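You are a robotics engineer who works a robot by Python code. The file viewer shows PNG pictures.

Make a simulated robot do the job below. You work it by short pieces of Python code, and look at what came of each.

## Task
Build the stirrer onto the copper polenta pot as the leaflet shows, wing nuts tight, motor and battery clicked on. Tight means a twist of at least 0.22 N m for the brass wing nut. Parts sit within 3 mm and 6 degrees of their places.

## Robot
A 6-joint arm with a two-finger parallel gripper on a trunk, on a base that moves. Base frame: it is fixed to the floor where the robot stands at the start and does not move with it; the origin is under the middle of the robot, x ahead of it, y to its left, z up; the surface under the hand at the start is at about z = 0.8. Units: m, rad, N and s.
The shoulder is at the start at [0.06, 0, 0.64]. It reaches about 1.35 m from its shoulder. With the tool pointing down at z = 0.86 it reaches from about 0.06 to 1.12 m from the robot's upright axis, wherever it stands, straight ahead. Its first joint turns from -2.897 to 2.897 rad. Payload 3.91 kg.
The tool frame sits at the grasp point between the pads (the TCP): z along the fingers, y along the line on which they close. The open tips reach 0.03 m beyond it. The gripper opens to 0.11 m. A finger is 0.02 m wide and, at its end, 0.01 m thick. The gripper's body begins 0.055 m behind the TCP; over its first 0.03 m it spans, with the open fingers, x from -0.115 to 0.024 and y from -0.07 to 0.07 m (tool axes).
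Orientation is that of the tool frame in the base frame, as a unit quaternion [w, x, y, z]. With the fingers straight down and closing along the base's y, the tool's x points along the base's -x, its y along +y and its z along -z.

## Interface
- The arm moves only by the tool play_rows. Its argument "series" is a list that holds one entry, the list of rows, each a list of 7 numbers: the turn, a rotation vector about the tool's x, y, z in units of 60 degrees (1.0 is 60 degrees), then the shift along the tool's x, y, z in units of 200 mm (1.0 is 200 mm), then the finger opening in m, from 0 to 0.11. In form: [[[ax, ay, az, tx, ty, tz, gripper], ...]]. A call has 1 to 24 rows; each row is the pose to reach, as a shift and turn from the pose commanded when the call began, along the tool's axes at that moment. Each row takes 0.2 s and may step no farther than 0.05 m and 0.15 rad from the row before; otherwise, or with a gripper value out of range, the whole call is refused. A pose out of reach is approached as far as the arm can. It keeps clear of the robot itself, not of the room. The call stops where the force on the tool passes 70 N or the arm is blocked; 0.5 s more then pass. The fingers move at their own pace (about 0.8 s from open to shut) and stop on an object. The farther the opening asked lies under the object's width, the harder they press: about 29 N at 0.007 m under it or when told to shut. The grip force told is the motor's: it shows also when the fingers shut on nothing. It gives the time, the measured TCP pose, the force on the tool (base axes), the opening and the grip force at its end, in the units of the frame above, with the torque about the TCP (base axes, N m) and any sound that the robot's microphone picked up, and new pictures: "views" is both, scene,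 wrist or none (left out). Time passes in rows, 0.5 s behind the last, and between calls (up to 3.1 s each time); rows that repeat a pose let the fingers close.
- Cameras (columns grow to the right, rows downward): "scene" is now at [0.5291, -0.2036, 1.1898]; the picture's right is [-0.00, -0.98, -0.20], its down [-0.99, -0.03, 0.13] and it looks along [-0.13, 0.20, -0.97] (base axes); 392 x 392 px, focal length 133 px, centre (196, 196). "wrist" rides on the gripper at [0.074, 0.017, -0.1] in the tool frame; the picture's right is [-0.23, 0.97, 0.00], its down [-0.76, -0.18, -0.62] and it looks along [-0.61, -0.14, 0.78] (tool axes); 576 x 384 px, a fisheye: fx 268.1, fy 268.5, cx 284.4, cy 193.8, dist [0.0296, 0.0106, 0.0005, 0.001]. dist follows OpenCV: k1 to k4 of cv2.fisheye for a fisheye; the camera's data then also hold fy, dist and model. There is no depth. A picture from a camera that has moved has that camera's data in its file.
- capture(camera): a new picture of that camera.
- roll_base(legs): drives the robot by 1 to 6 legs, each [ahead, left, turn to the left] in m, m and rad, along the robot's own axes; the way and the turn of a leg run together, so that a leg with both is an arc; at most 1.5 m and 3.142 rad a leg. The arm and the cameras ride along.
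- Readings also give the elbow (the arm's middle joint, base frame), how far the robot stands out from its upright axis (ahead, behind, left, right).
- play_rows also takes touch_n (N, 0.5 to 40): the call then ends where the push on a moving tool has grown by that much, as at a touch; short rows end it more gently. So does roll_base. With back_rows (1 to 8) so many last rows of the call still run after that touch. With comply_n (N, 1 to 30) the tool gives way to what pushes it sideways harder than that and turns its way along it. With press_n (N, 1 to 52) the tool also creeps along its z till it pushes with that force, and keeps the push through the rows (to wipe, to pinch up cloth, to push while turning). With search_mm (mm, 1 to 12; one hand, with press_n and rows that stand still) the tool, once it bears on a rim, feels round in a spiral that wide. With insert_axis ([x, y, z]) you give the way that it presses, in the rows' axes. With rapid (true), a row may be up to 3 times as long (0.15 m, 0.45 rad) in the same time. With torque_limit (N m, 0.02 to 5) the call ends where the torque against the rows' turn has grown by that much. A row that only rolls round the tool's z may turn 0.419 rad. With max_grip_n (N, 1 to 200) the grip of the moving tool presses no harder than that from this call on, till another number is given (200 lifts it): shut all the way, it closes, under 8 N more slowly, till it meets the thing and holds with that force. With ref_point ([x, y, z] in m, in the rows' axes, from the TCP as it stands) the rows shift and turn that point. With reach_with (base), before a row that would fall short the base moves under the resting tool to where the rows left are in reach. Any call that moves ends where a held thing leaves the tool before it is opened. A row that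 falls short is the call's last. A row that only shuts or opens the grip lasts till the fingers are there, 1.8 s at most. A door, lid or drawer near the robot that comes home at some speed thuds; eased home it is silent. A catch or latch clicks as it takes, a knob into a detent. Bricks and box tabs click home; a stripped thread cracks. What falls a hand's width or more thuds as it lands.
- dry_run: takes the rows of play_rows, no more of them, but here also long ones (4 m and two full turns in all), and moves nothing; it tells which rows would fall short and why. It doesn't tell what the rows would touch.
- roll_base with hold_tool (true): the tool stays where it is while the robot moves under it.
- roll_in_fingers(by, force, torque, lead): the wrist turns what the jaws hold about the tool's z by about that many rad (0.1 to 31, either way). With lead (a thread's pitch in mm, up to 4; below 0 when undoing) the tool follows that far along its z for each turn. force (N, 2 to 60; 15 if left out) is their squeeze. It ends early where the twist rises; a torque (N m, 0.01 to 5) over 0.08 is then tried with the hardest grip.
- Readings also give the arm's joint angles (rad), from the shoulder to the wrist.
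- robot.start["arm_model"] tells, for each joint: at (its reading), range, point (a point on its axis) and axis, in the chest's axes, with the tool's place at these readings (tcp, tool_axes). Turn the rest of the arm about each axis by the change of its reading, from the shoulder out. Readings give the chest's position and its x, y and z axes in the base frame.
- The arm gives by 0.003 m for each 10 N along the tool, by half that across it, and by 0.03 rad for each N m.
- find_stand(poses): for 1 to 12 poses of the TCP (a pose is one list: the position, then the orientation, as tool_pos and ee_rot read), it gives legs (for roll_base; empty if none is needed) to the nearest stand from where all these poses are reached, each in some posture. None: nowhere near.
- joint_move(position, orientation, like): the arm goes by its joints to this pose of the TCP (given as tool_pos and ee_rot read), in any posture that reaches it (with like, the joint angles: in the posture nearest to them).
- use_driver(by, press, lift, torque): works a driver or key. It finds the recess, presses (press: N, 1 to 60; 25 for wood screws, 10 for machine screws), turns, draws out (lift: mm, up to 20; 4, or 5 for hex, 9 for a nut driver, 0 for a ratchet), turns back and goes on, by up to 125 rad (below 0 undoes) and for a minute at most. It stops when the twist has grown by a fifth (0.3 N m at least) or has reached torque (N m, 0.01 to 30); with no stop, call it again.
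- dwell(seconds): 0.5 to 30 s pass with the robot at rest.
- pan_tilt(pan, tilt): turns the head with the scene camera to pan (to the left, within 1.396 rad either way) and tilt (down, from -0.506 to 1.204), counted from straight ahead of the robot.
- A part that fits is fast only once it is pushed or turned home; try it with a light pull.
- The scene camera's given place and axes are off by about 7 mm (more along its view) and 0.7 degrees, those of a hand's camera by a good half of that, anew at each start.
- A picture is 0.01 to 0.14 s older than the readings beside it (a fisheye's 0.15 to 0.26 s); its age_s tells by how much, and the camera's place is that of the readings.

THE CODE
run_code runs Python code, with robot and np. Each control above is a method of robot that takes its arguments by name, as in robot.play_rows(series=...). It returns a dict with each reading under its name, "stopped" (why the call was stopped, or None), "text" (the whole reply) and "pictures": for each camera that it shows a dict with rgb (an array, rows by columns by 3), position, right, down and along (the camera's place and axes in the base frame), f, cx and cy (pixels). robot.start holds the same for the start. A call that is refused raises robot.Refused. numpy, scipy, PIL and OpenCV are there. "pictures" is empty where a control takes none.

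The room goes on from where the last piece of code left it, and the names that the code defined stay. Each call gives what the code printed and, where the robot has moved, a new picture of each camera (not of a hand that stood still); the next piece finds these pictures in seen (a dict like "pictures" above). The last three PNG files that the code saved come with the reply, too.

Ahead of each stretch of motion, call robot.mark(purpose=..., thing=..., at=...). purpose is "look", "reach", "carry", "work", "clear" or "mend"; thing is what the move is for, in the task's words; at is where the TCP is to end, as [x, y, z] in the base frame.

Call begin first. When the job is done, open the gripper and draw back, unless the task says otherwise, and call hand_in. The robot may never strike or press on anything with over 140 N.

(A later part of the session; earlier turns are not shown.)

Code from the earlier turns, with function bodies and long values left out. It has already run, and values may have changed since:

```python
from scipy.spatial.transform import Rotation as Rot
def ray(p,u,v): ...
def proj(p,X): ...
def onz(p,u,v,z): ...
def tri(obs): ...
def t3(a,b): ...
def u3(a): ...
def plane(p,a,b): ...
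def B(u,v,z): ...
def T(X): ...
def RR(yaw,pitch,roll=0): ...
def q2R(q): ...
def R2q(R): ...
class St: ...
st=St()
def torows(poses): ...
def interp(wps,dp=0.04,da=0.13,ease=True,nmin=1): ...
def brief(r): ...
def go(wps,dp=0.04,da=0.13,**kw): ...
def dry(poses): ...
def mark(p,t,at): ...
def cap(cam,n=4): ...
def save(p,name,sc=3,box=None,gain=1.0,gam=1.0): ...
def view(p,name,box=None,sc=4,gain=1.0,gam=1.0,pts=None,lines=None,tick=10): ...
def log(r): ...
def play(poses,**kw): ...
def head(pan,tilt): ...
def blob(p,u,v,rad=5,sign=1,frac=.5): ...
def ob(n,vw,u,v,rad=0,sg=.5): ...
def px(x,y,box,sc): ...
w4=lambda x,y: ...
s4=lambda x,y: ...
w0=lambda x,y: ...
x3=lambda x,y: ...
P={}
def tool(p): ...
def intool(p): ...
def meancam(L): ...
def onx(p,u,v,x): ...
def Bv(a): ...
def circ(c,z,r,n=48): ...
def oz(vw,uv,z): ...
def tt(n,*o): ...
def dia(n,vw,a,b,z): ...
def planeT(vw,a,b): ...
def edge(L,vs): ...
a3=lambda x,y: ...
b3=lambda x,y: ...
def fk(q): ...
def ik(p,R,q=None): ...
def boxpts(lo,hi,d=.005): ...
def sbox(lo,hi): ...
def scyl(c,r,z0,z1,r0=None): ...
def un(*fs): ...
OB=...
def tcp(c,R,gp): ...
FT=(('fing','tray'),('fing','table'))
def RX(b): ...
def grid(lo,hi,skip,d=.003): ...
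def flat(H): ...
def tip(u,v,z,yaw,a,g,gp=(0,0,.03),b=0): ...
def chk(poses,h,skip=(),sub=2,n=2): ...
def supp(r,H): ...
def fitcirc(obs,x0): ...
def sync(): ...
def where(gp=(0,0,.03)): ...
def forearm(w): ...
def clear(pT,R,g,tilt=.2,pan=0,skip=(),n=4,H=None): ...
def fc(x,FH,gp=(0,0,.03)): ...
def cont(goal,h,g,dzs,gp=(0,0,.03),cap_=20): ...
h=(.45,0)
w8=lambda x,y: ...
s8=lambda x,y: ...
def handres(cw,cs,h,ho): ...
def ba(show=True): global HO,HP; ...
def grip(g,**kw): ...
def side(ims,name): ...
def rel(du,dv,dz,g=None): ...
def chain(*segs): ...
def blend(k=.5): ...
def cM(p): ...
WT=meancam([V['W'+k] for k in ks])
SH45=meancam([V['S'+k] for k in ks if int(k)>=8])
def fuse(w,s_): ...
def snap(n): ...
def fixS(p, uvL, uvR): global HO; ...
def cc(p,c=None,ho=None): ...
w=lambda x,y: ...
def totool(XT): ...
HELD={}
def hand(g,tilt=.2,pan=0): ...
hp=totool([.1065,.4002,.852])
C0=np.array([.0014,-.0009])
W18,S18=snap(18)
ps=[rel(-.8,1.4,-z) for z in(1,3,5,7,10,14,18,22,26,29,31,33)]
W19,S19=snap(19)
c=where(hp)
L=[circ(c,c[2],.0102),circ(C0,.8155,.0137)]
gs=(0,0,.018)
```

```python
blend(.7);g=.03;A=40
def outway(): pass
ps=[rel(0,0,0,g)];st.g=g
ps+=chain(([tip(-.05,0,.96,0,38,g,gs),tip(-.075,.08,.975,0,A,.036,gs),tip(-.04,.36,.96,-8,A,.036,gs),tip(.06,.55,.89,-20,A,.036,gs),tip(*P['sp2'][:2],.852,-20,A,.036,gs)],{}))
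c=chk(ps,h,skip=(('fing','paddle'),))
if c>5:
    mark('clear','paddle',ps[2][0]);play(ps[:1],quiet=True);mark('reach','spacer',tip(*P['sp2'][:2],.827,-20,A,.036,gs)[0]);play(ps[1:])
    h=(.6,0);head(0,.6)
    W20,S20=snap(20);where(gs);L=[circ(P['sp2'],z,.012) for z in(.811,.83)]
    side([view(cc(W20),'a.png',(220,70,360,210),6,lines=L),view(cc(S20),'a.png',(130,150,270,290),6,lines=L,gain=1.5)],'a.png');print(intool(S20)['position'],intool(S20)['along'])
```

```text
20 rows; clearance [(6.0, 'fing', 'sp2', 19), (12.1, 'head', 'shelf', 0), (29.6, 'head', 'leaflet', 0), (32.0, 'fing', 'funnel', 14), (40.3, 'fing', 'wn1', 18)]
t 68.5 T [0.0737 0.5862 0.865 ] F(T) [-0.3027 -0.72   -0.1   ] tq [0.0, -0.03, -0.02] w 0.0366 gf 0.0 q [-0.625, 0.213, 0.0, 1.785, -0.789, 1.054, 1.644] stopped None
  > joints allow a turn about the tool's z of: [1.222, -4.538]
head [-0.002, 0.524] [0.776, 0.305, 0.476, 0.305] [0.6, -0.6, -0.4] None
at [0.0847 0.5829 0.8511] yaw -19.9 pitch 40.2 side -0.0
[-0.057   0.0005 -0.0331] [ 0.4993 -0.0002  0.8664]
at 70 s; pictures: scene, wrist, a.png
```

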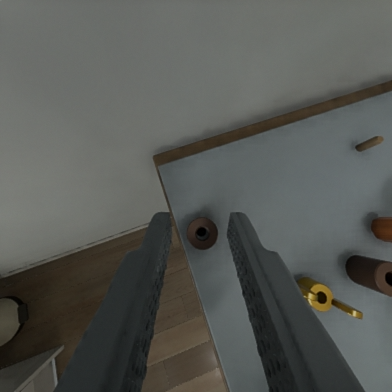

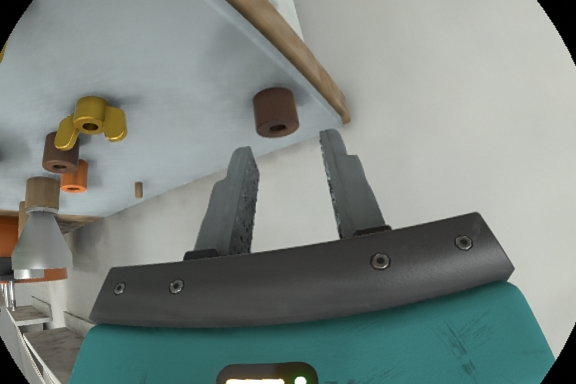

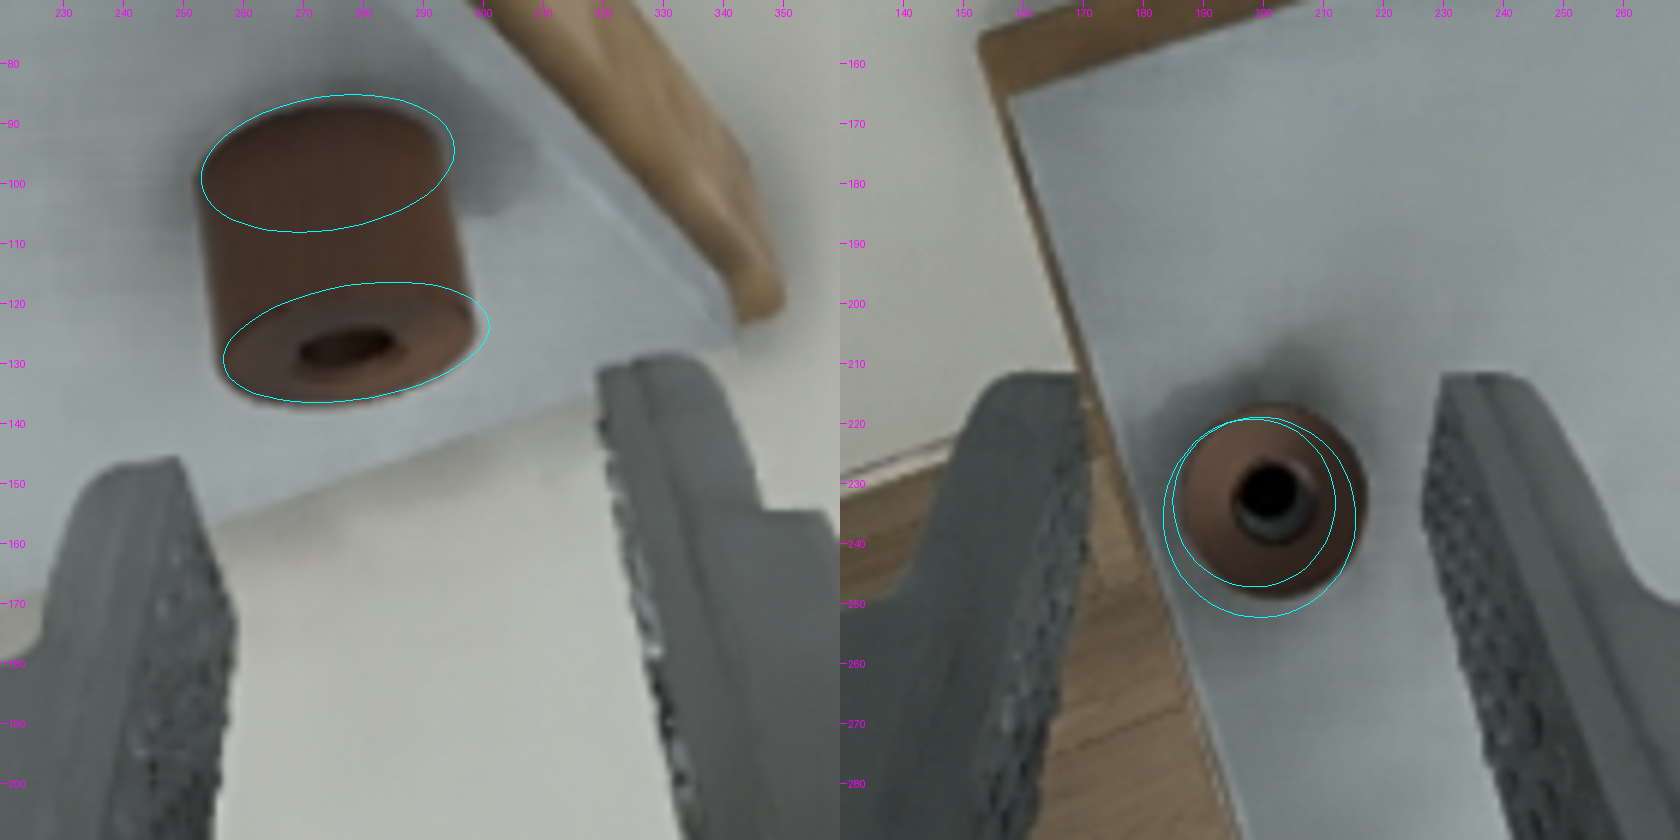

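```python
print(st.r['text'])
view(cc(W20),'a.png',(35,80,155,200),10)
```

```text
time_s: 69.6
tool_pos: [0.7274, 0.3233, 0.8653]
ee_rot: [0.326, 0.297, 0.891, -0.109]
ft_force: [0.6, -0.6, -0.4]
torque: [0.02, 0.01, 0.02]
width: 0.0366
grip_force: 0.1
joint angles: [-0.625, 0.213, 0.0, 1.785, -0.789, 1.054, 1.644]
elbow: [0.1998, 0.1019, 1.2117]
robot x, y, heading: [0.0009, -0.0003, -0.0]
stands out: [0.776, 0.305, 0.476, 0.305]
chest position: [0.063, 0.0009, 0.6402]
chest axes: [[1.0, 0.0, -0.0035], [0.0, 1.0, -0.0017], [0.0035, 0.0017, 1.0]]
head pan, tilt: [-0.002, 0.524]
cut short: leg 1
at 70 s; pictures: a.png
```

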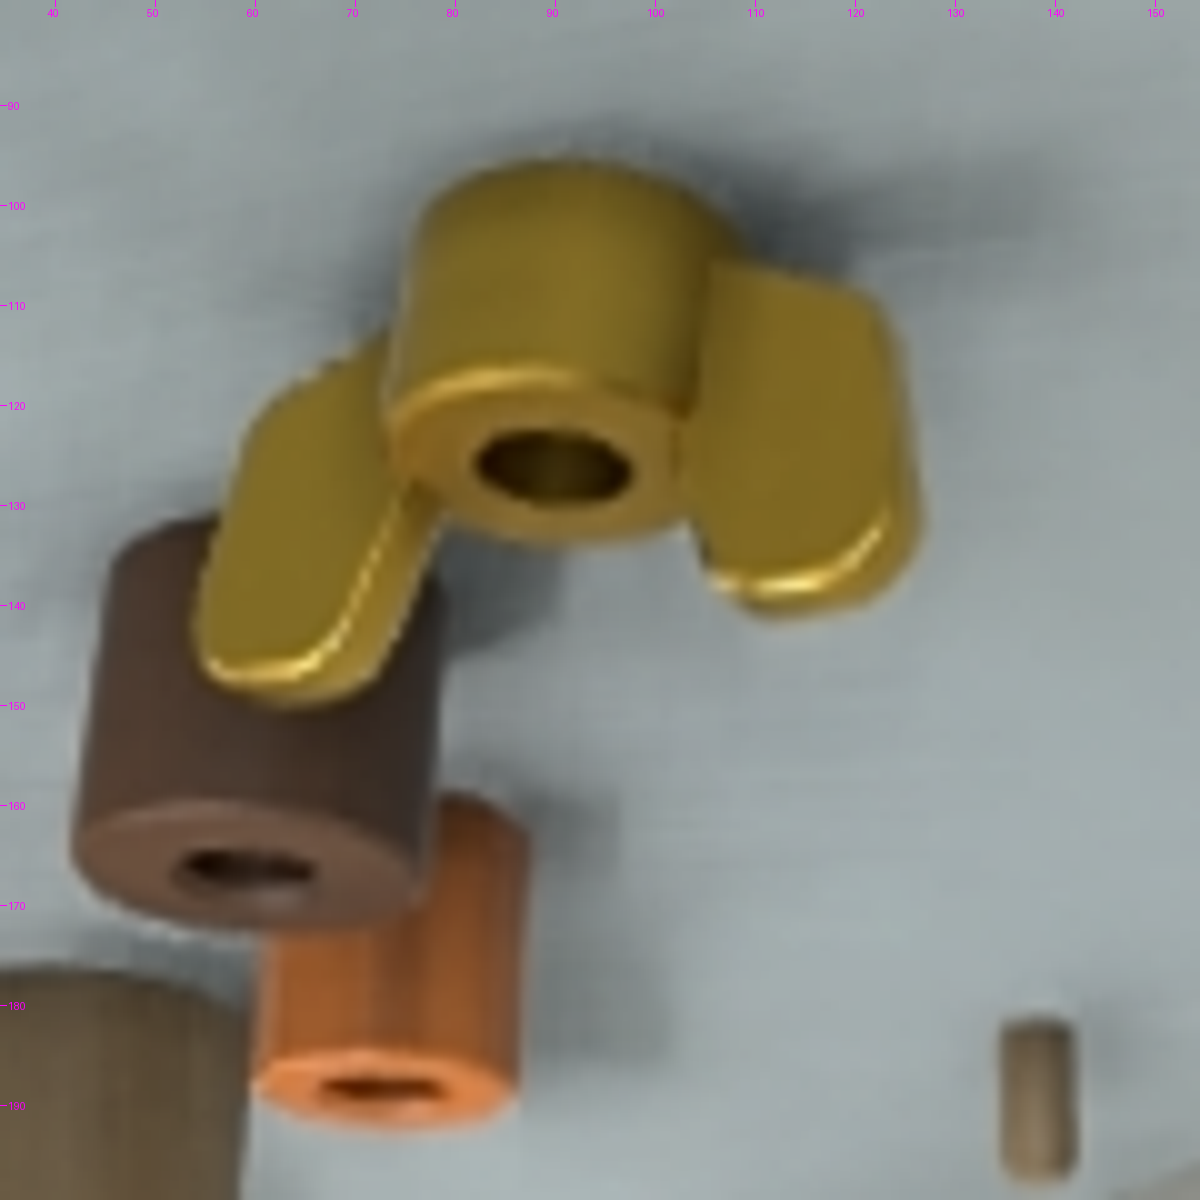

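```python
h=(.524,0);piv=np.array([-.085,0,-.129]);Ry=Rot.from_euler('y',.5228-np.arcsin(SH45['along'][0])).as_matrix()
S52=dict(SH45);S52['position']=piv+Ry@(SH45['position']-piv)
for k in('right','down','along'):S52[k]=Ry@SH45[k]
print(S52['position'],S52['along'])
RAW=[]
def fuse(w,s_):
    r=w['r'];R=q2R(r['ee_rot']);Rw=Rot.from_matrix(cM(w)@cM(WT).T).as_matrix();RAW.append((intool(s_)['position'],intool(s_)['along']))
    R=R@Rot.from_rotvec(.25*Rot.from_matrix(R.T@Rw).as_rotvec()).as_matrix()
    pw=w['position']-R@WT['position'];pt=np.array(r['tool_pos']);std=abs(r['head pan, tilt'][1]-.524)<.01 and abs(r['head pan, tilt'][0])<.01
    p=.45*(s_['position']-R@S52['position'])+.37*pt+.18*pw if std else .65*pt+.35*pw
    for c,Tn in((w,WT),(s_,S52))[:2 if std else 1]:
        c['position']=p+R@Tn['position']
        for k in('right','down','along'):c[k]=R@Tn[k]
    for c in(w,s_): c['r']=dict(r,tool_pos=list(p),ee_rot=R2q(R))
    return p,R
print(fixS(S20,(169.3,211.3),(229.6,211.3)))
ob('sp2','W20',*px(348,350,(220,70),6));ob('wn1','W20',*px(553,467,(35,80),10));ob('sp1','W20',*px(246,876,(35,80),10));ob('coup','W20',*px(383,1090,(35,80),10))
x=tt('sp2',('W20',px(348,350,(220,70),6)),('S20',px(1273-840,500,(130,150),6)))
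blend(.8)
a=tip(*x[:2],.8278,-20,A,.034,gs);ps=interp([a],dp=.005)
print(clear(T(a[0]),a[1],.034,*h,skip=('sp2',)))
r=play(ps,touch_n=3);where(gs)
grip(0.0,max_grip_n=15)
W21,S21=snap(21);where(gs)
side([view(cc(W21),'a.png',(240,110,340,200),8),view(cc(S21),'a.png',(150,190,250,280),8,gain=1.5)],'a.png')
```

```text
[-0.0577 -0.0002 -0.0322] [ 0.4993 -0.0014  0.8664]
[0.0017 0.0047]
sp2 [0.0841 0.5807 0.8295] [[-0.2, 0.0], [-0.1, -0.0]]
[(0.2, 'fing', 'tray'), (6.2, 'fing', 'table'), (36.5, 'body', 'wn1'), (39.8, 'fing', 'wn1')]
t 71.2 T [0.0706 0.5841 0.8428] F(T) [-0.2814 -1.1317  0.2   ] tq [-0.04, -0.03, 0.01] w 0.0334 gf 0.1 q [-0.623, 0.22, 0.0, 1.817, -0.794, 1.026, 1.669] stopped None
  > joints allow a turn about the tool's z of: [1.222, -4.538]
at [0.0814 0.5801 0.829 ] yaw -19.8 pitch 39.7 side -0.1
t 72.3 T [0.0707 0.5845 0.8427] F(T) [ 0.9112 -0.2443  0.6   ] tq [-0.03, -0.01, 0.0] w 0.0224 gf 14.0 q [-0.623, 0.222, 0.0, 1.815, -0.792, 1.028, 1.665] stopped None
  > mean force: [0.18, 0.07, 0.15]
  > joints allow a turn about the tool's z of: [1.222, -4.538]
at [0.0816 0.5808 0.8288] yaw -19.6 pitch 39.6 side -0.2
at 72 s; pictures: scene, wrist, a.png
```

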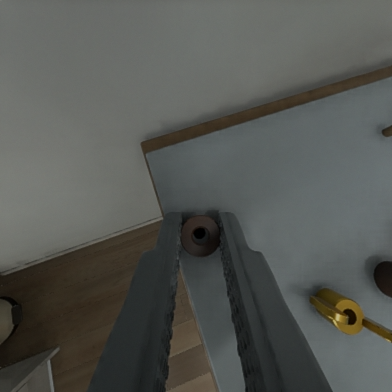

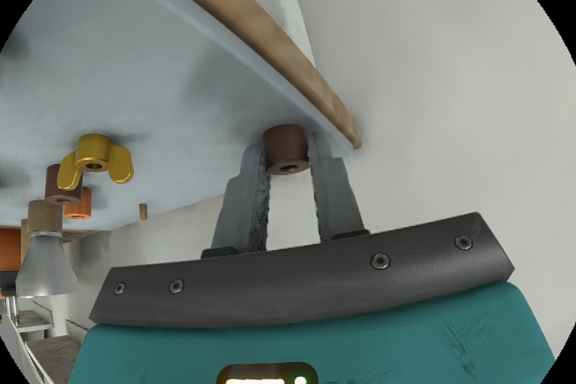

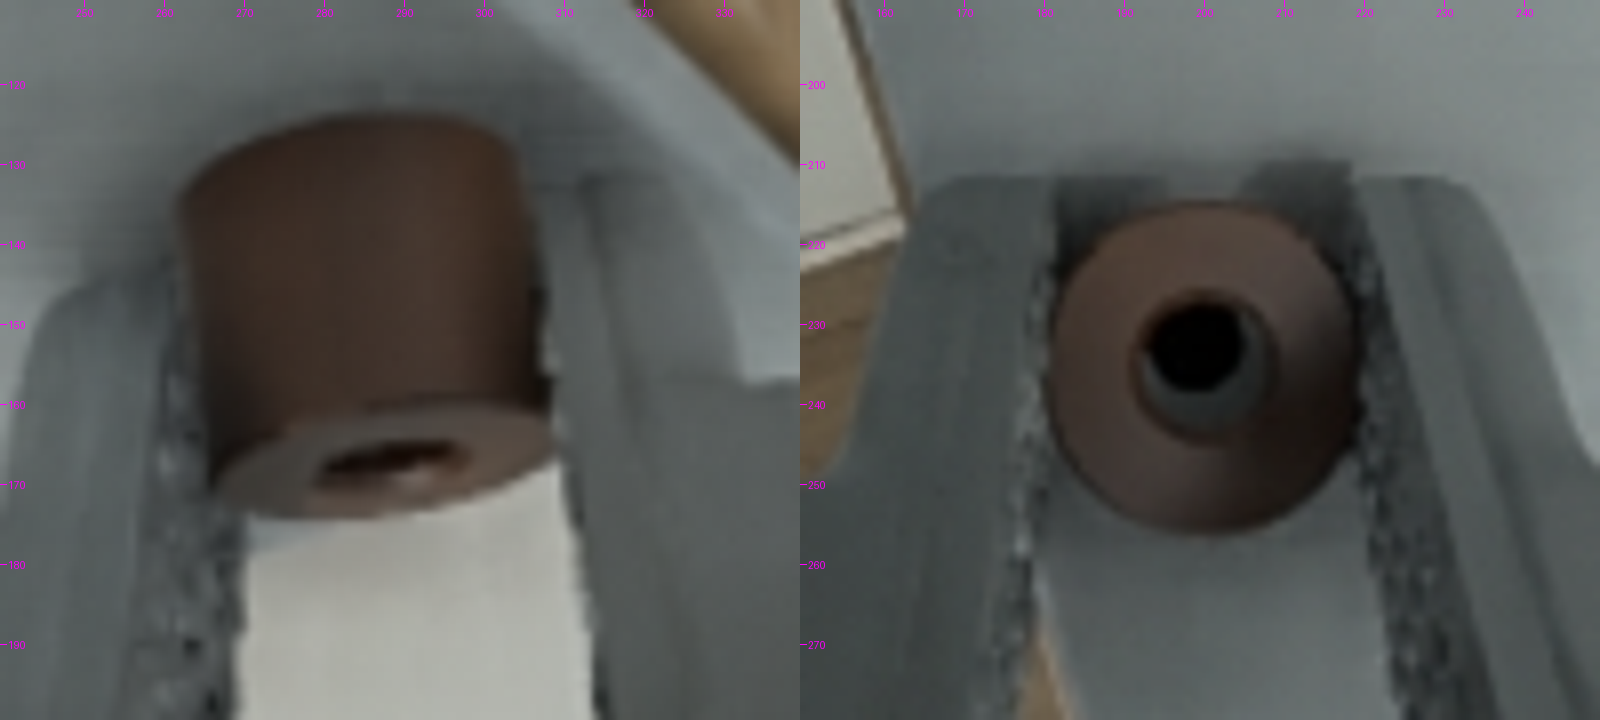

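```python
def autofix(p,show=False):
    # find the fingertips' outline by matching with the picture taken at the grip
    pass
print(fixS(S21,(181.3,211.3),(218.7,211.3)))
x=tt('sp top',('W21',px(392,462,(240,110),8)),('S21',px(1205-800,367,(150,190),8)))
hp=totool(x-[0,0,.0188]);print(hp);OB.pop('sp2');g=0.0
HELD.update(w=.0224,pts=totool(boxpts(x-[.011,.011,.0188],x+[.011,.011,0])))
SR=np.array([.0009,-.1537]);SL=np.array([.0008,.1525]);blend(.7)
ps=chain(([tip(.08,.575,.85,-18,39.7,g,hp),tip(.0,.46,.94,-8,39.7,g,hp),tip(-.05,.3,.97,0,39.7,g,hp),tip(-.05,-.1,.97,0,39.7,g,hp),tip(-.02,-.15,.963,0,39.7,g,hp)],{}),([tip(*SR,.953,0,39.7,g,hp)],dict(dp=.015)))
c=chk(ps,h,skip=(('held','tray'),('held','table'),('held','studR')))
def look(n,pts=(),L=(),gain=1.3):
    w,s_=snap(n);c=where(hp)
    if 'ho' in LASTS: s_['ho']=LASTS['ho']
    side([view(cc(w),'a.png',(235,75,335,190),7,lines=L),view(cc(s_),'a.png',(160,195,240,275),10,gain=gain,gam=.8)],'a.png');return c
LASTS=S21
if c>5:
    mark('carry','spacer',tip(*SR,.912,0,39.7,g,hp)[0]);play(ps);c=look(22,L=[circ(SR,.949,.0035)])
```

```text
[-0.0046 -0.0009]
sp top [0.0825 0.5808 0.8302] [[-0.1, 0.0], [-0.1, -0.0]]
[0.0105 0.0003 0.032 ]
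25 rows; clearance [(7.6, 'fing', 'studR', 24), (14.6, 'head', 'shelf', 24), (33.7, 'held', 'paddle', 17), (38.4, 'held', 'studL', 13), (39.3, 'fing', 'paddle', 17)]
t 78.8 T [-0.0137 -0.153   0.9835] F(T) [0.0372 0.2205 0.1   ] tq [-0.04, -0.02, -0.02] w 0.0224 gf 13.9 q [0.929, -0.321, 0.0, 2.114, 0.536, 0.834, -0.885] stopped None
  > joints allow a turn about the tool's z of: [3.84, -2.094]
at [-0.0015 -0.1532  0.9521] yaw -0.5 pitch 39.7 side 0.4
at 79 s; pictures: scene, wrist, a.png
```

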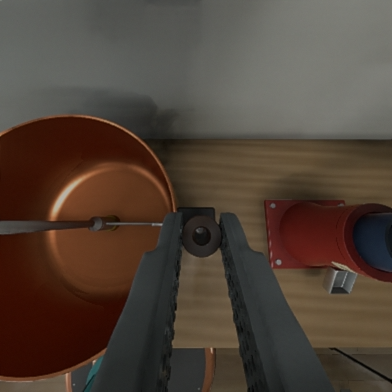

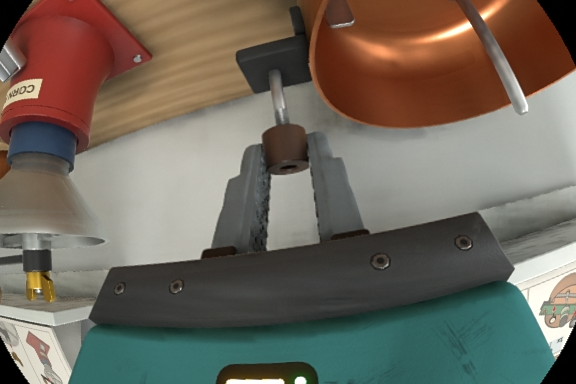

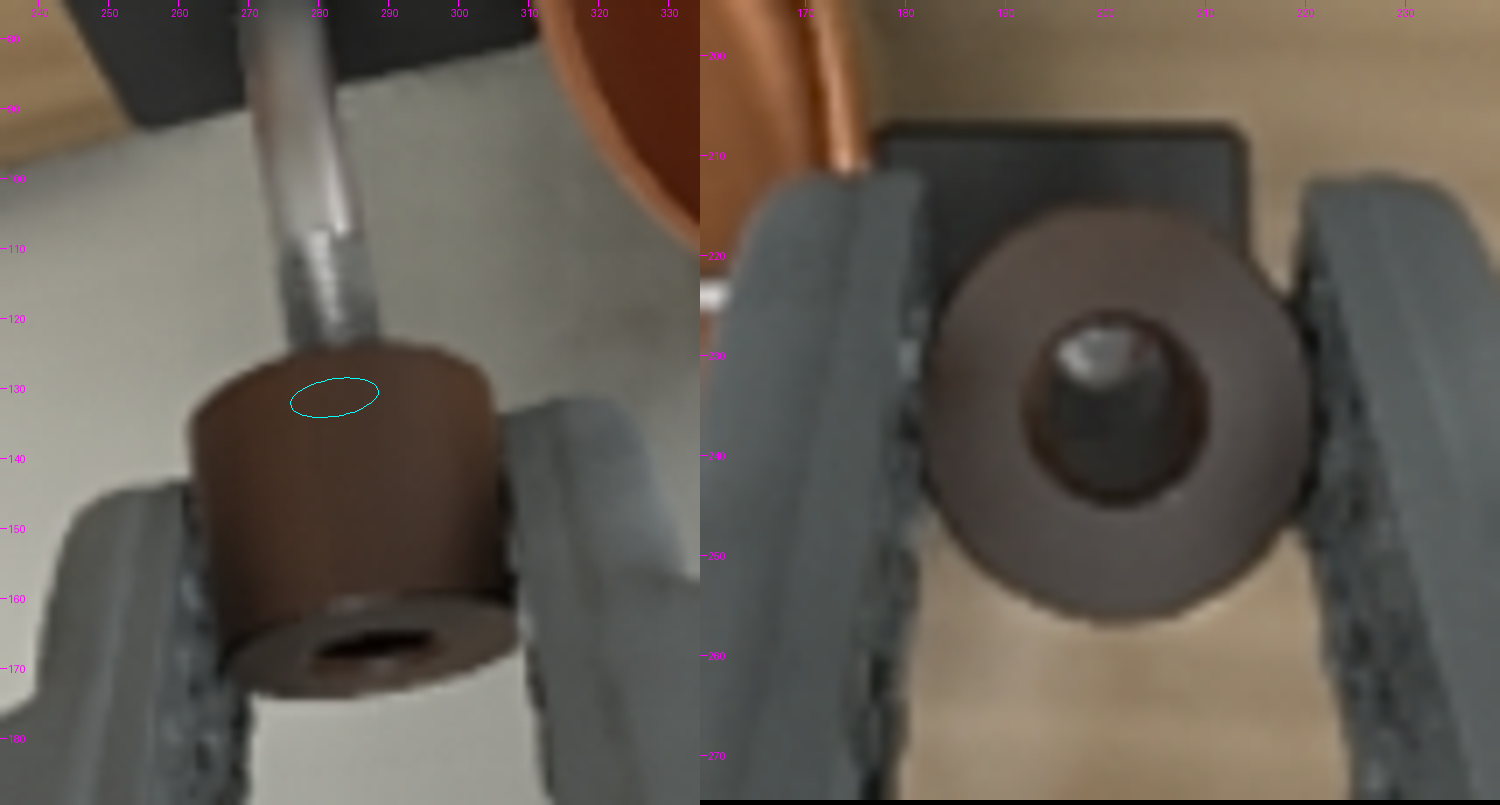

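```python
def insert(du,dv,depth,first=(0,0.5,2,4,6.5),step=4.5,**kw):
    zs=list(first)+list(np.linspace(first[-1],depth,int(np.ceil((depth-first[-1])/step))+1)[1:])
    return play([rel(du,dv,-z) for z in zs],**kw)
r=insert(2.6,-.3,38.5,touch_n=3);c=look(23)
```

```text
t 80.4 T [-0.0112 -0.1552  0.9794] F(T) [-0.2181  1.3973 -0.2   ] tq [0.01, -0.04, 0.02] w 0.0228 gf 13.7 q [0.925, -0.318, 0.0, 2.115, 0.538, 0.827, -0.887] stopped stopped in row 6: the force on the tool changed by as much as was asked; the commanded pose now lies on the row's line, as far along as the tool got
  > joints allow a turn about the tool's z of: [3.84, -2.094]
  > stopped in row 6: the force on the tool changed by as much as was asked; the commanded pose now lies on the row's line, as far along as the tool got
at [ 0.0007 -0.1544  0.9487] yaw -0.5 pitch 39.7 side 0.4
at 80 s; pictures: scene, wrist, a.png
```

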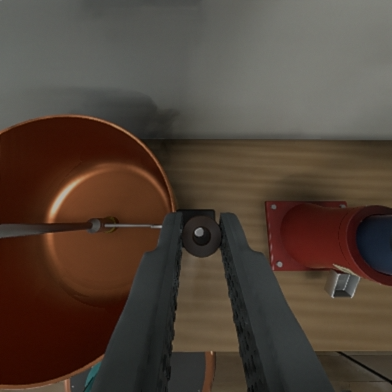

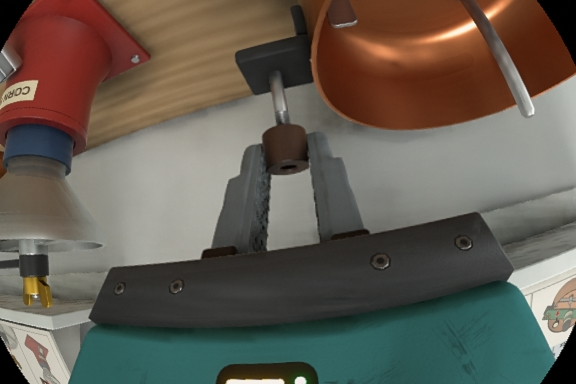

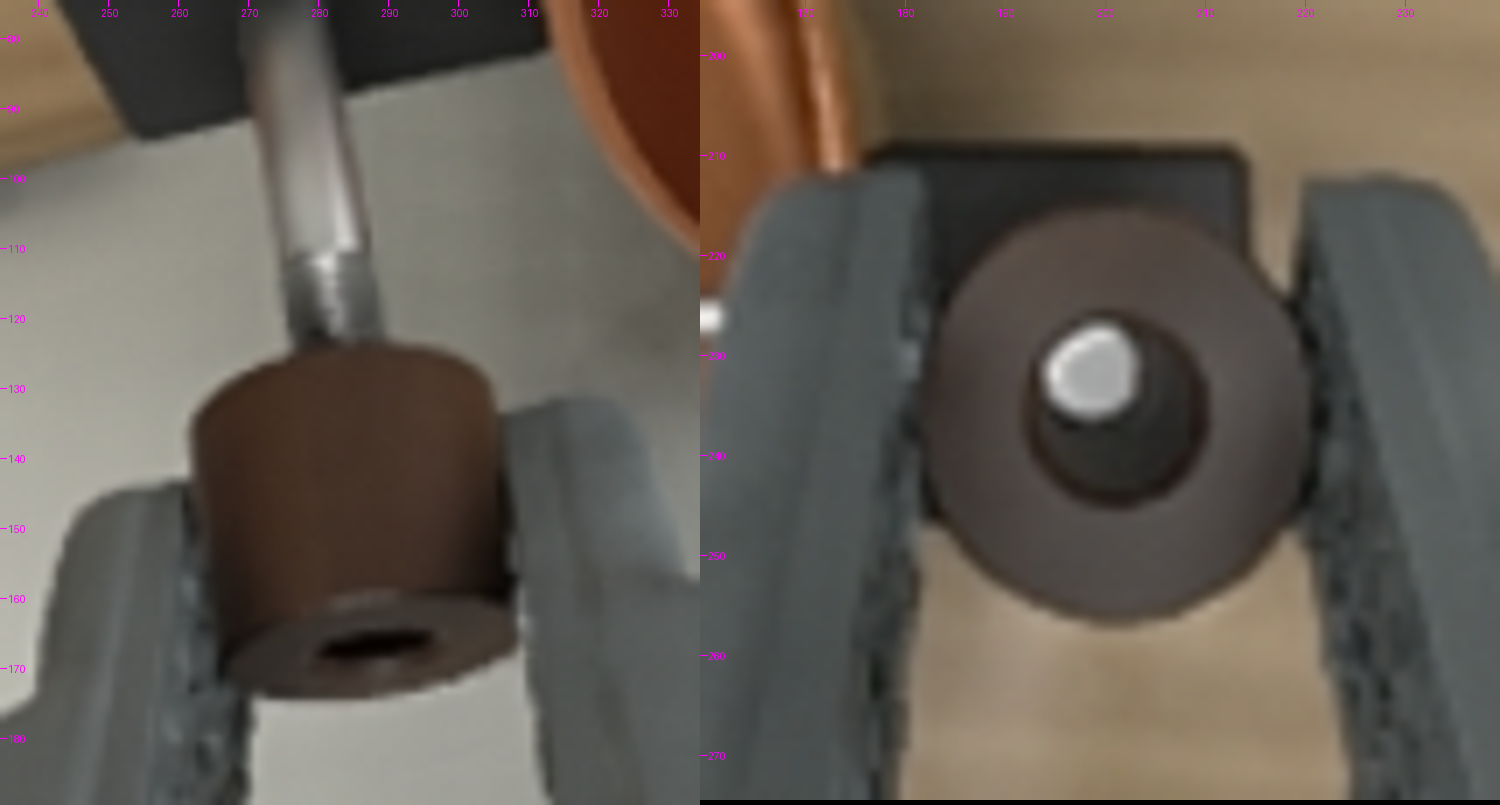

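```python
r=insert(1.2,1.0,34.7,first=(-.7,-.5,1,3,6),touch_n=3.5);c=look(24)
```

```text
t 83.3 T [-0.0108 -0.154   0.9461] F(T) [-0.4331  0.3904 -0.2   ] tq [0.01, 0.0, -0.02] w 0.0228 gf 13.8 q [0.922, -0.305, 0.0, 2.171, 0.571, 0.768, -0.932] stopped None
  > joints allow a turn about the tool's z of: [3.84, -2.094]
at [ 0.0016 -0.1536  0.9149] yaw -0.5 pitch 39.7 side 0.4
at 83 s; pictures: scene, wrist, a.png
```

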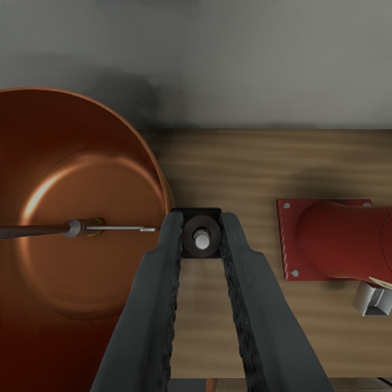

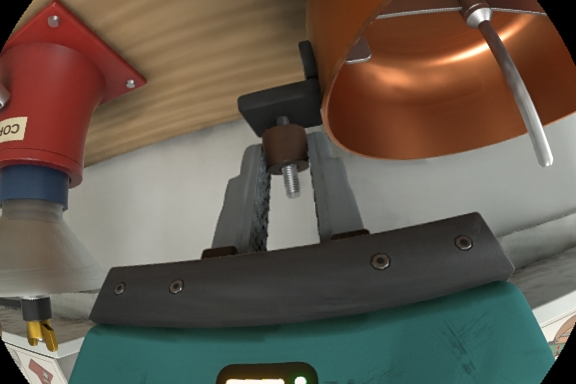

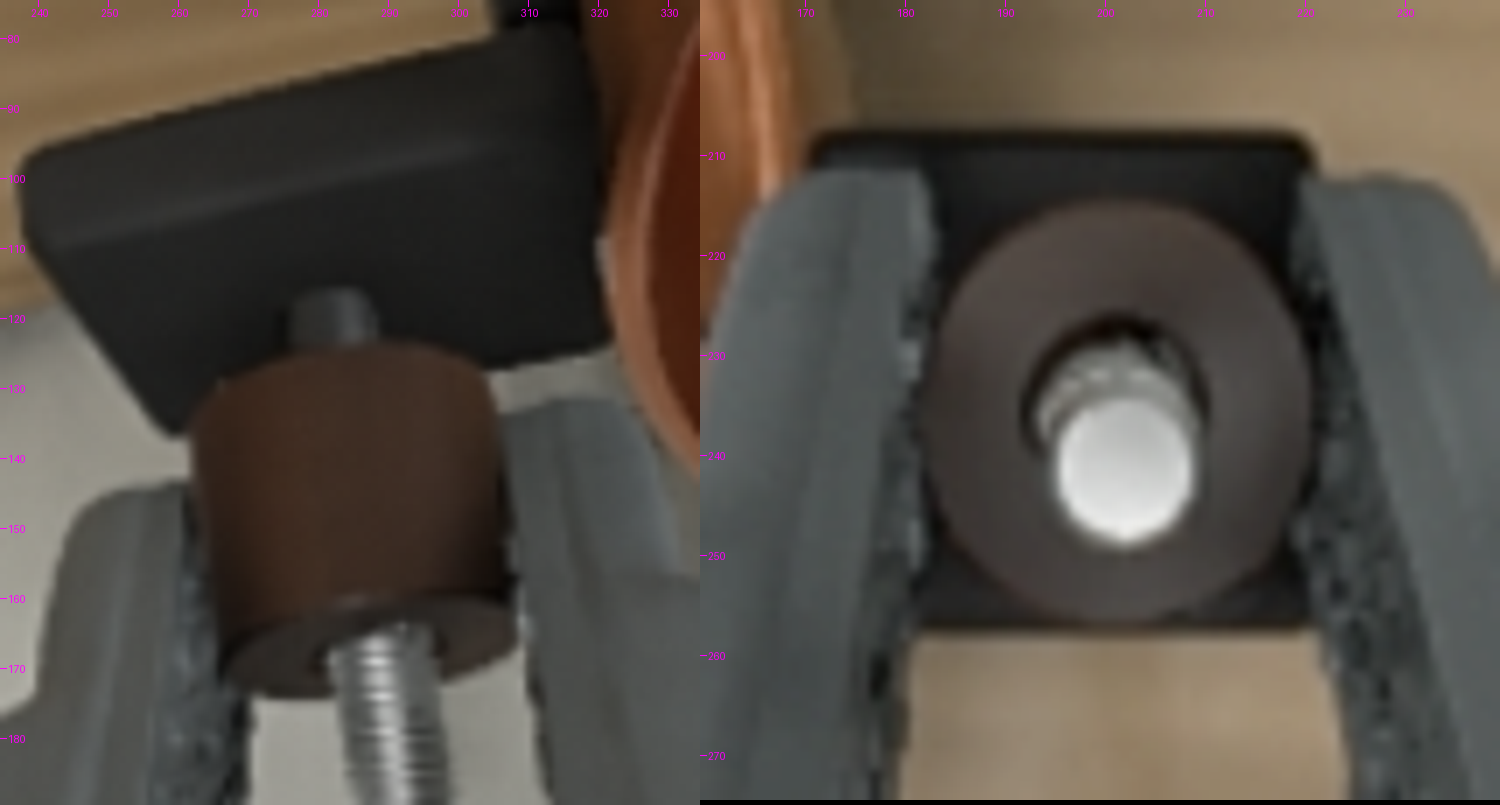

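```python
SR=np.array([.0014,-.1535]);HELD.clear();blend(.7);g=.031
ps=[rel(0,0,0,g)];st.g=g
ps+=chain(([tip(-.03,-.15,.965,0,A,g,gs),tip(-.06,-.08,.985,0,A,.034,gs),tip(-.055,.25,.985,-25,A,.034,gs),tip(-.01,.44,.94,-75,A,.034,gs),tip(.008,.467,.88,-85,A,.034,gs)],{}),([tip(*P['sp1'][:2],.852,-85,A,.034,gs)],dict(dp=.025)))
c=chk(ps,h,skip=(('fing','studR'),('fing','pot'),('fing','earR')));print(ik(*ps[-1][:2]));print(dry(ps[2::2]+ps[-1:]))
if c>4:
    mark('clear','spacer',ps[2][0]);play(ps[:1],quiet=True);W25,S25=snap(25);view(cc(W25),'b.png',(225,65,345,200),5)
    mark('reach','spacer',tip(*P['sp1'][:2],.827,-85,A,.036,gs)[0]);play(ps[1:])
    W26,S26=snap(26);where(gs);L=[circ(P['sp1'],z,.012) for z in(.811,.83)]
    side([view(cc(W26),'a.png',(220,70,360,210),6,lines=L),view(cc(S26),'a.png',(130,150,270,290),6,lines=L,gain=1.5)],'a.png')
```

```text
25 rows; clearance [(6.6, 'fing', 'sp1', 24), (20.0, 'head', 'shelf', 0), (20.5, 'fing', 'motor', 20), (21.3, 'fing', 'coup', 24), (36.8, 'head', 'leaflet', 0)]
[-0.5493  0.2362  0.      1.7576 -0.4873  1.6597  2.4149]
every row is in reach
t 90.1 T [0.0068 0.4765 0.8626] F(T) [-0.1169  0.3825 -0.3   ] tq [0.0, 0.01, 0.01] w 0.0345 gf 0.0 q [-0.553, 0.23, 0.0, 1.765, -0.492, 1.656, 2.423] stopped None
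  > joints allow a turn about the tool's z of: [0.524, -5.411]
at [0.0081 0.4651 0.8492] yaw -85.2 pitch 40.2 side 0.5
at 90 s; pictures: scene, wrist, b.png, a.png
```

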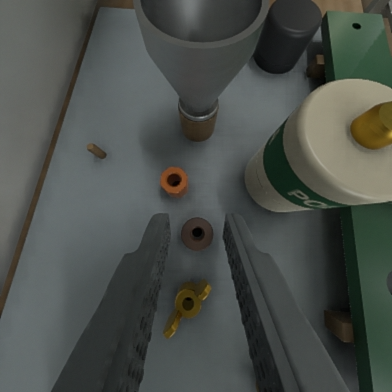

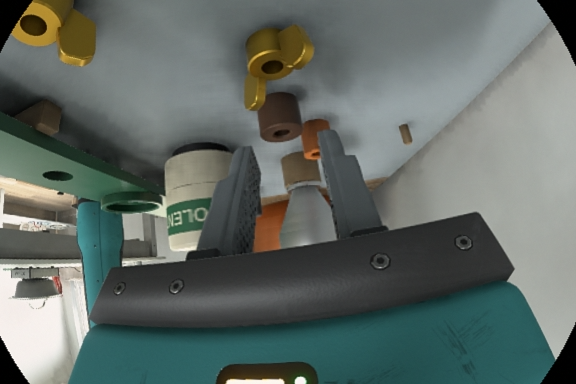

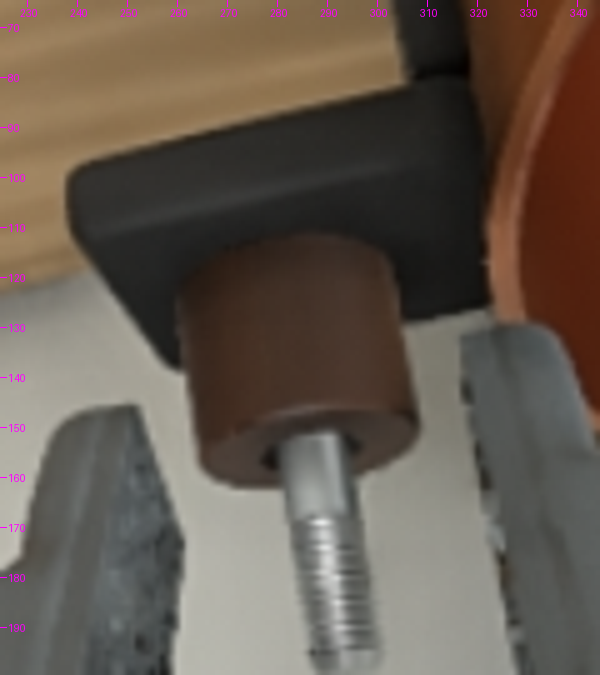

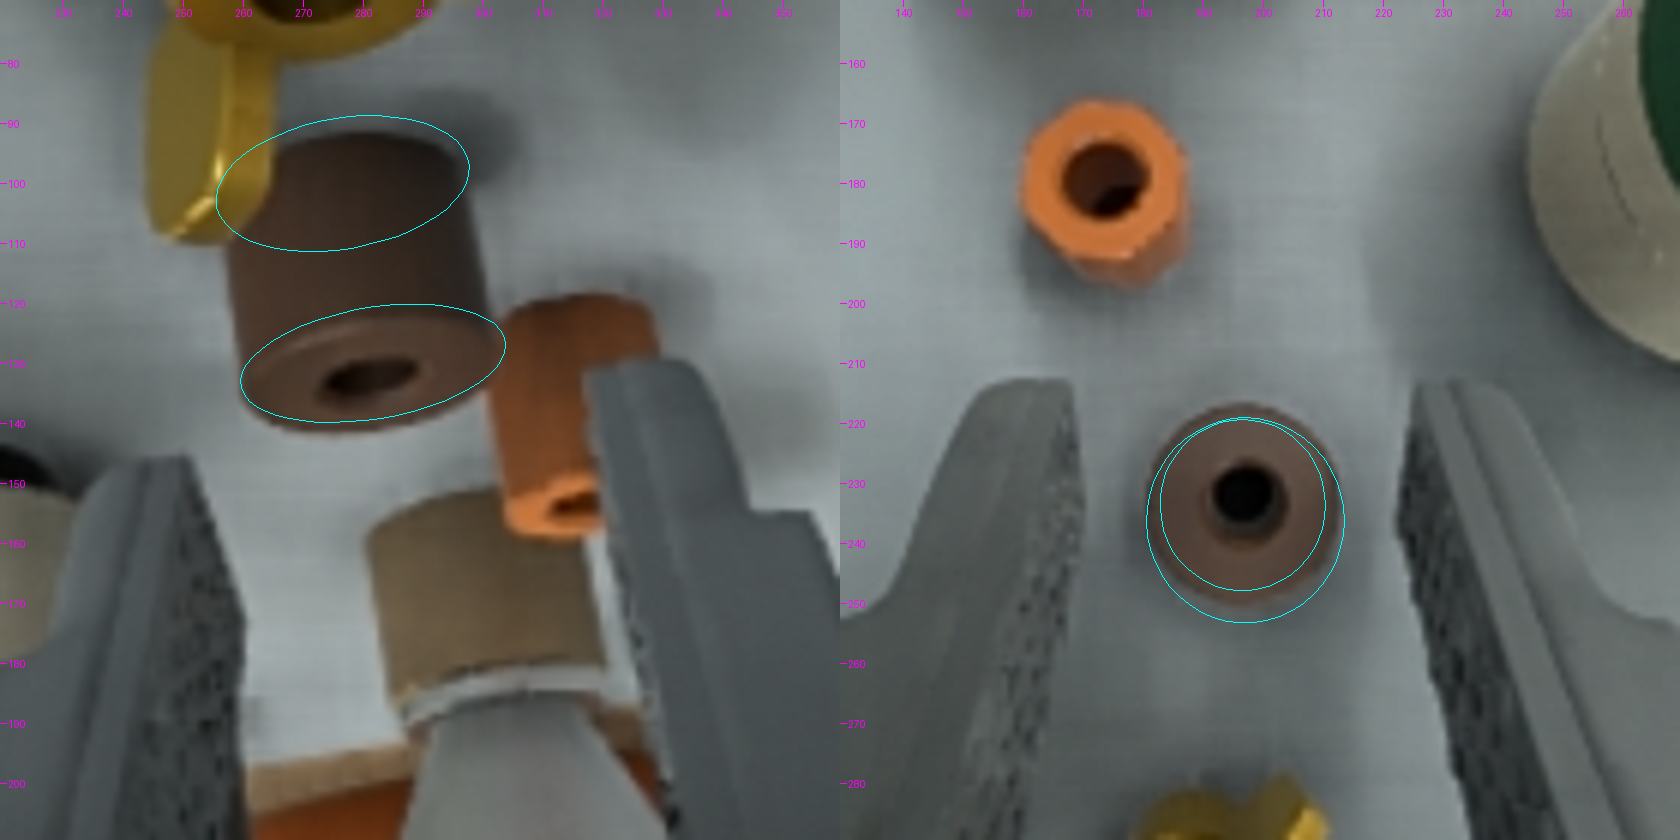

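```python
print(fixS(S26,(168.3,212.3),(225,212.5)))
x=tt('sp1',('W26',px(372,379,(220,70),6)),('S26',px(1244-840,502,(130,150),6)))
P['coup2']=tt('coup',('W26',px(581,506,(220,70),6)),('S26',px(1106-840,180,(130,150),6)))
P['wn1b']=tt('wn1',('W26',blob(W26,272,67,14)[:2]),('S26',blob(S26,188,304,8)[:2]))
sync()
a=tip(x[0],x[1],x[2]-.002,-85.2,40.2,.033,gs);print(clear(T(a[0]),a[1],.034,*h,skip=('sp1',)))
play(interp([a],dp=.005),touch_n=3);grip(0.0,max_grip_n=15)
W27,S27=snap(27);where(gs)
side([view(cc(W27),'b.png',(240,110,340,200),8),view(cc(S27),'b.png',(150,190,250,280),8,gain=1.5)],'b.png')
hp=totool(x-[0,0,.0188]);hp[1]=.0003;print(hp);OB.pop('sp1');g=0.0
HELD.update(w=.0224,pts=totool(boxpts(x-[.011,.011,.0188],x+[.011,.011,0])));blend(.7)
ps=chain(([tip(.008,.465,.87,-83,A,g,hp),tip(-.01,.43,.93,-60,A,g,hp),tip(-.04,.28,.968,-10,A,g,hp),tip(-.02,.17,.963,0,A,g,hp)],{}),([tip(*SL,.953,0,A,g,hp)],dict(dp=.015)))
c=chk(ps,h,skip=(('held','tray'),('held','table'),('held','studL')))
if c>3 and .02<st.r['width']<.025:
    mark('carry','spacer',tip(*SL,.912,0,A,g,hp)[0]);play(ps);c=look(28,L=[circ(SL,.949,.0035)])
```

```text
[-0.0006  0.0107]
sp1 [0.0079 0.4642 0.8305] [[0.0, -0.0], [0.0, 0.0]]
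coup [0.0282 0.4263 0.8333] [[0.9, -0.0], [0.8, 0.1]]
wn1 [0.0099 0.5133 0.8238] [[0.3, -0.1], [0.2, 0.0]]
[(0.9, 'fing', 'tray'), (6.9, 'fing', 'table'), (9.3, 'fing', 'wn1'), (13.6, 'fing', 'coup')]
t 91.7 T [0.0064 0.4766 0.8427] F(T) [ 0.3161 -0.0079  0.3   ] tq [0.02, 0.02, -0.04] w 0.0345 gf 0.1 q [-0.55, 0.246, 0.0, 1.787, -0.483, 1.634, 2.438] stopped None
  > joints allow a turn about the tool's z of: [0.524, -5.411]
t 92.4 T [0.0052 0.4761 0.8422] F(T) [ 0.3161 -0.0079 -0.1   ] tq [-0.01, -0.03, 0.01] w 0.0232 gf 10.5 q [-0.552, 0.246, 0.0, 1.787, -0.483, 1.635, 2.438] stopped None
  > mean force: [-0.39, -0.16, 0.01]
  > joints allow a turn about the tool's z of: [0.524, -5.411]
at [0.0064 0.4645 0.8282] yaw -84.9 pitch 40.5 side -0.6
[0.0104 0.0003 0.0308]
19 rows; clearance [(6.9, 'fing', 'studL', 18), (13.9, 'fing', 'wn1', 0), (14.3, 'fing', 'coup', 0), (14.6, 'head', 'shelf', 18), (18.6, 'held', 'coup', 0)]
t 97.2 T [-0.0094  0.1504  0.9837] F(T) [ 0.2869  0.0877 -0.3   ] tq [-0.02, 0.02, 0.0] w 0.0231 gf 14.0 q [0.091, -0.442, 0.0, 2.196, -0.202, 0.71, 0.312] stopped None
  > joints allow a turn about the tool's z of: [2.618, -3.316]
at [0.0023 0.151  0.9535] yaw 0.2 pitch 39.9 side -0.1
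at 97 s; pictures: scene, wrist, b.png, a.png
```

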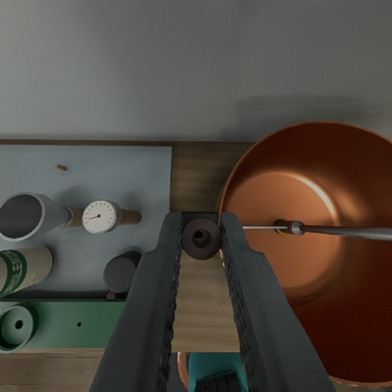

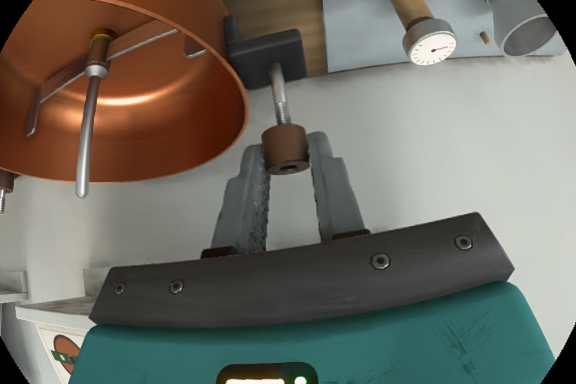

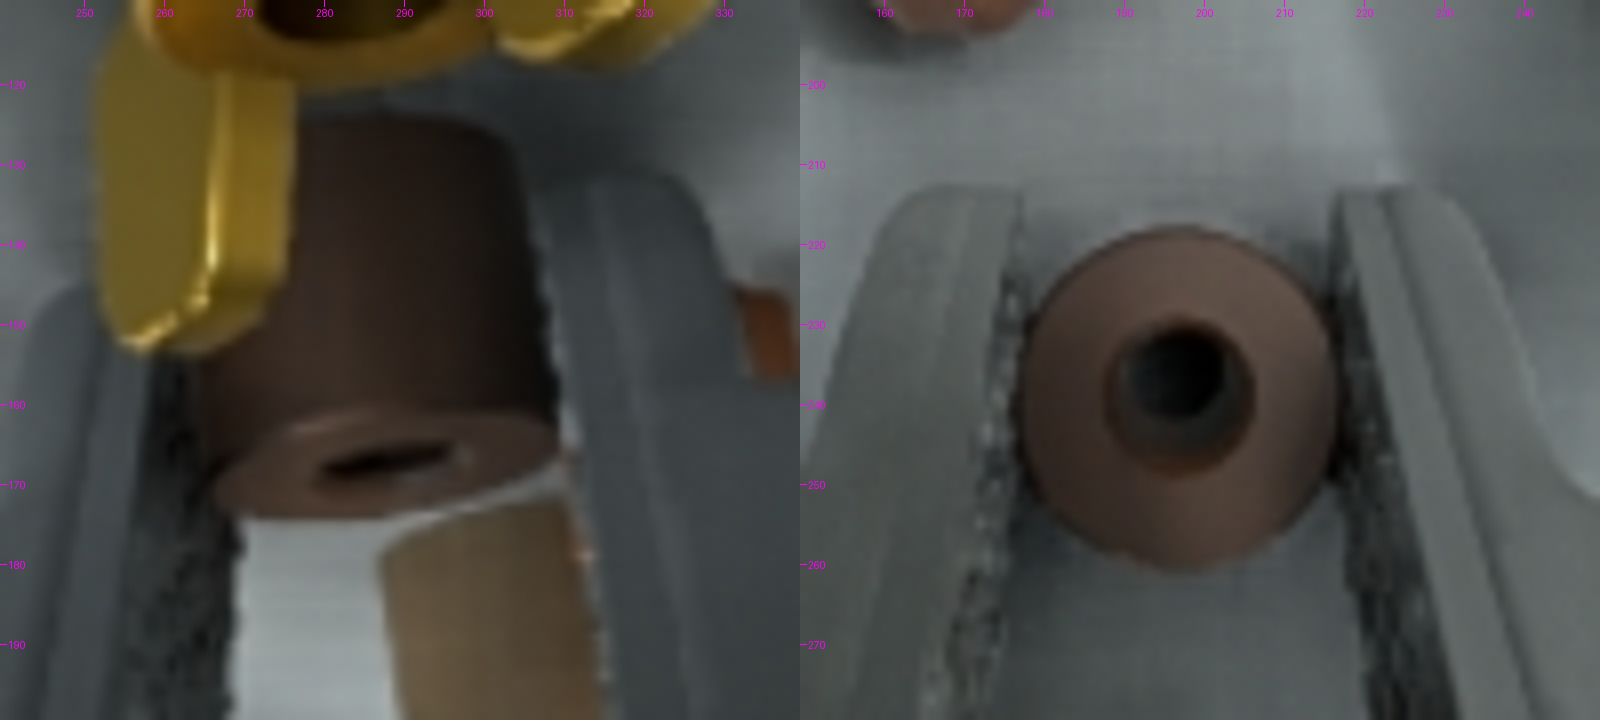

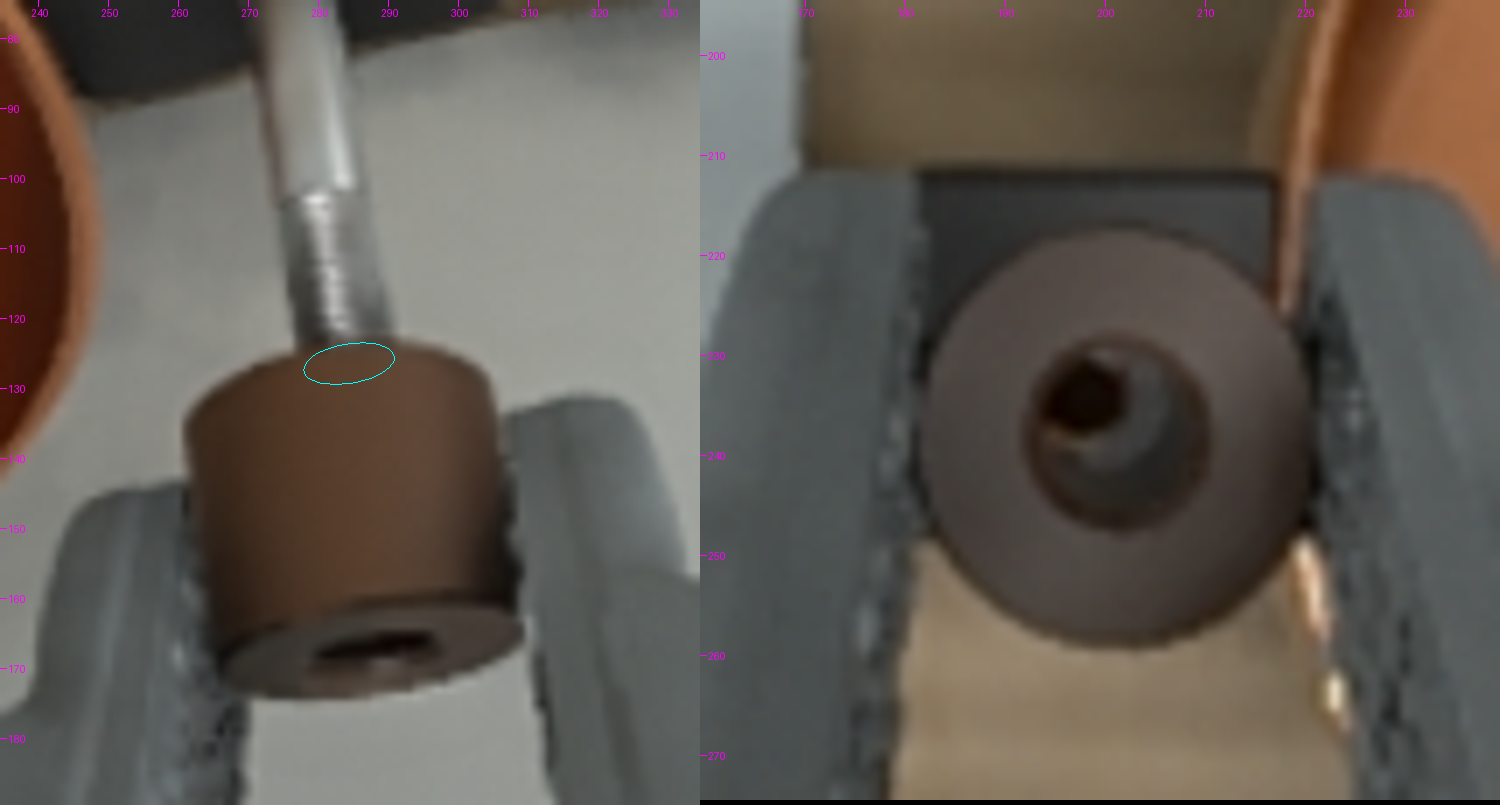

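```python
r=insert(.3,1.9,39.5,first=(0,1,3,5,7.5),touch_n=3.5);c=look(29)
```

```text
t 98.8 T [-0.0097  0.1524  0.9798] F(T) [ 0.2101 -1.7134 -1.1   ] tq [-0.09, -0.01, -0.03] w 0.0231 gf 14.3 q [0.082, -0.44, 0.0, 2.201, -0.215, 0.707, 0.328] stopped stopped in row 6: the force on the tool changed by as much as was asked; the commanded pose now lies on the row's line, as far along as the tool got
  > joints allow a turn about the tool's z of: [2.618, -3.316]
  > stopped in row 6: the force on the tool changed by as much as was asked; the commanded pose now lies on the row's line, as far along as the tool got
at [0.0022 0.1532 0.9496] yaw 0.2 pitch 39.9 side -0.1
at 99 s; pictures: scene, wrist, a.png
```

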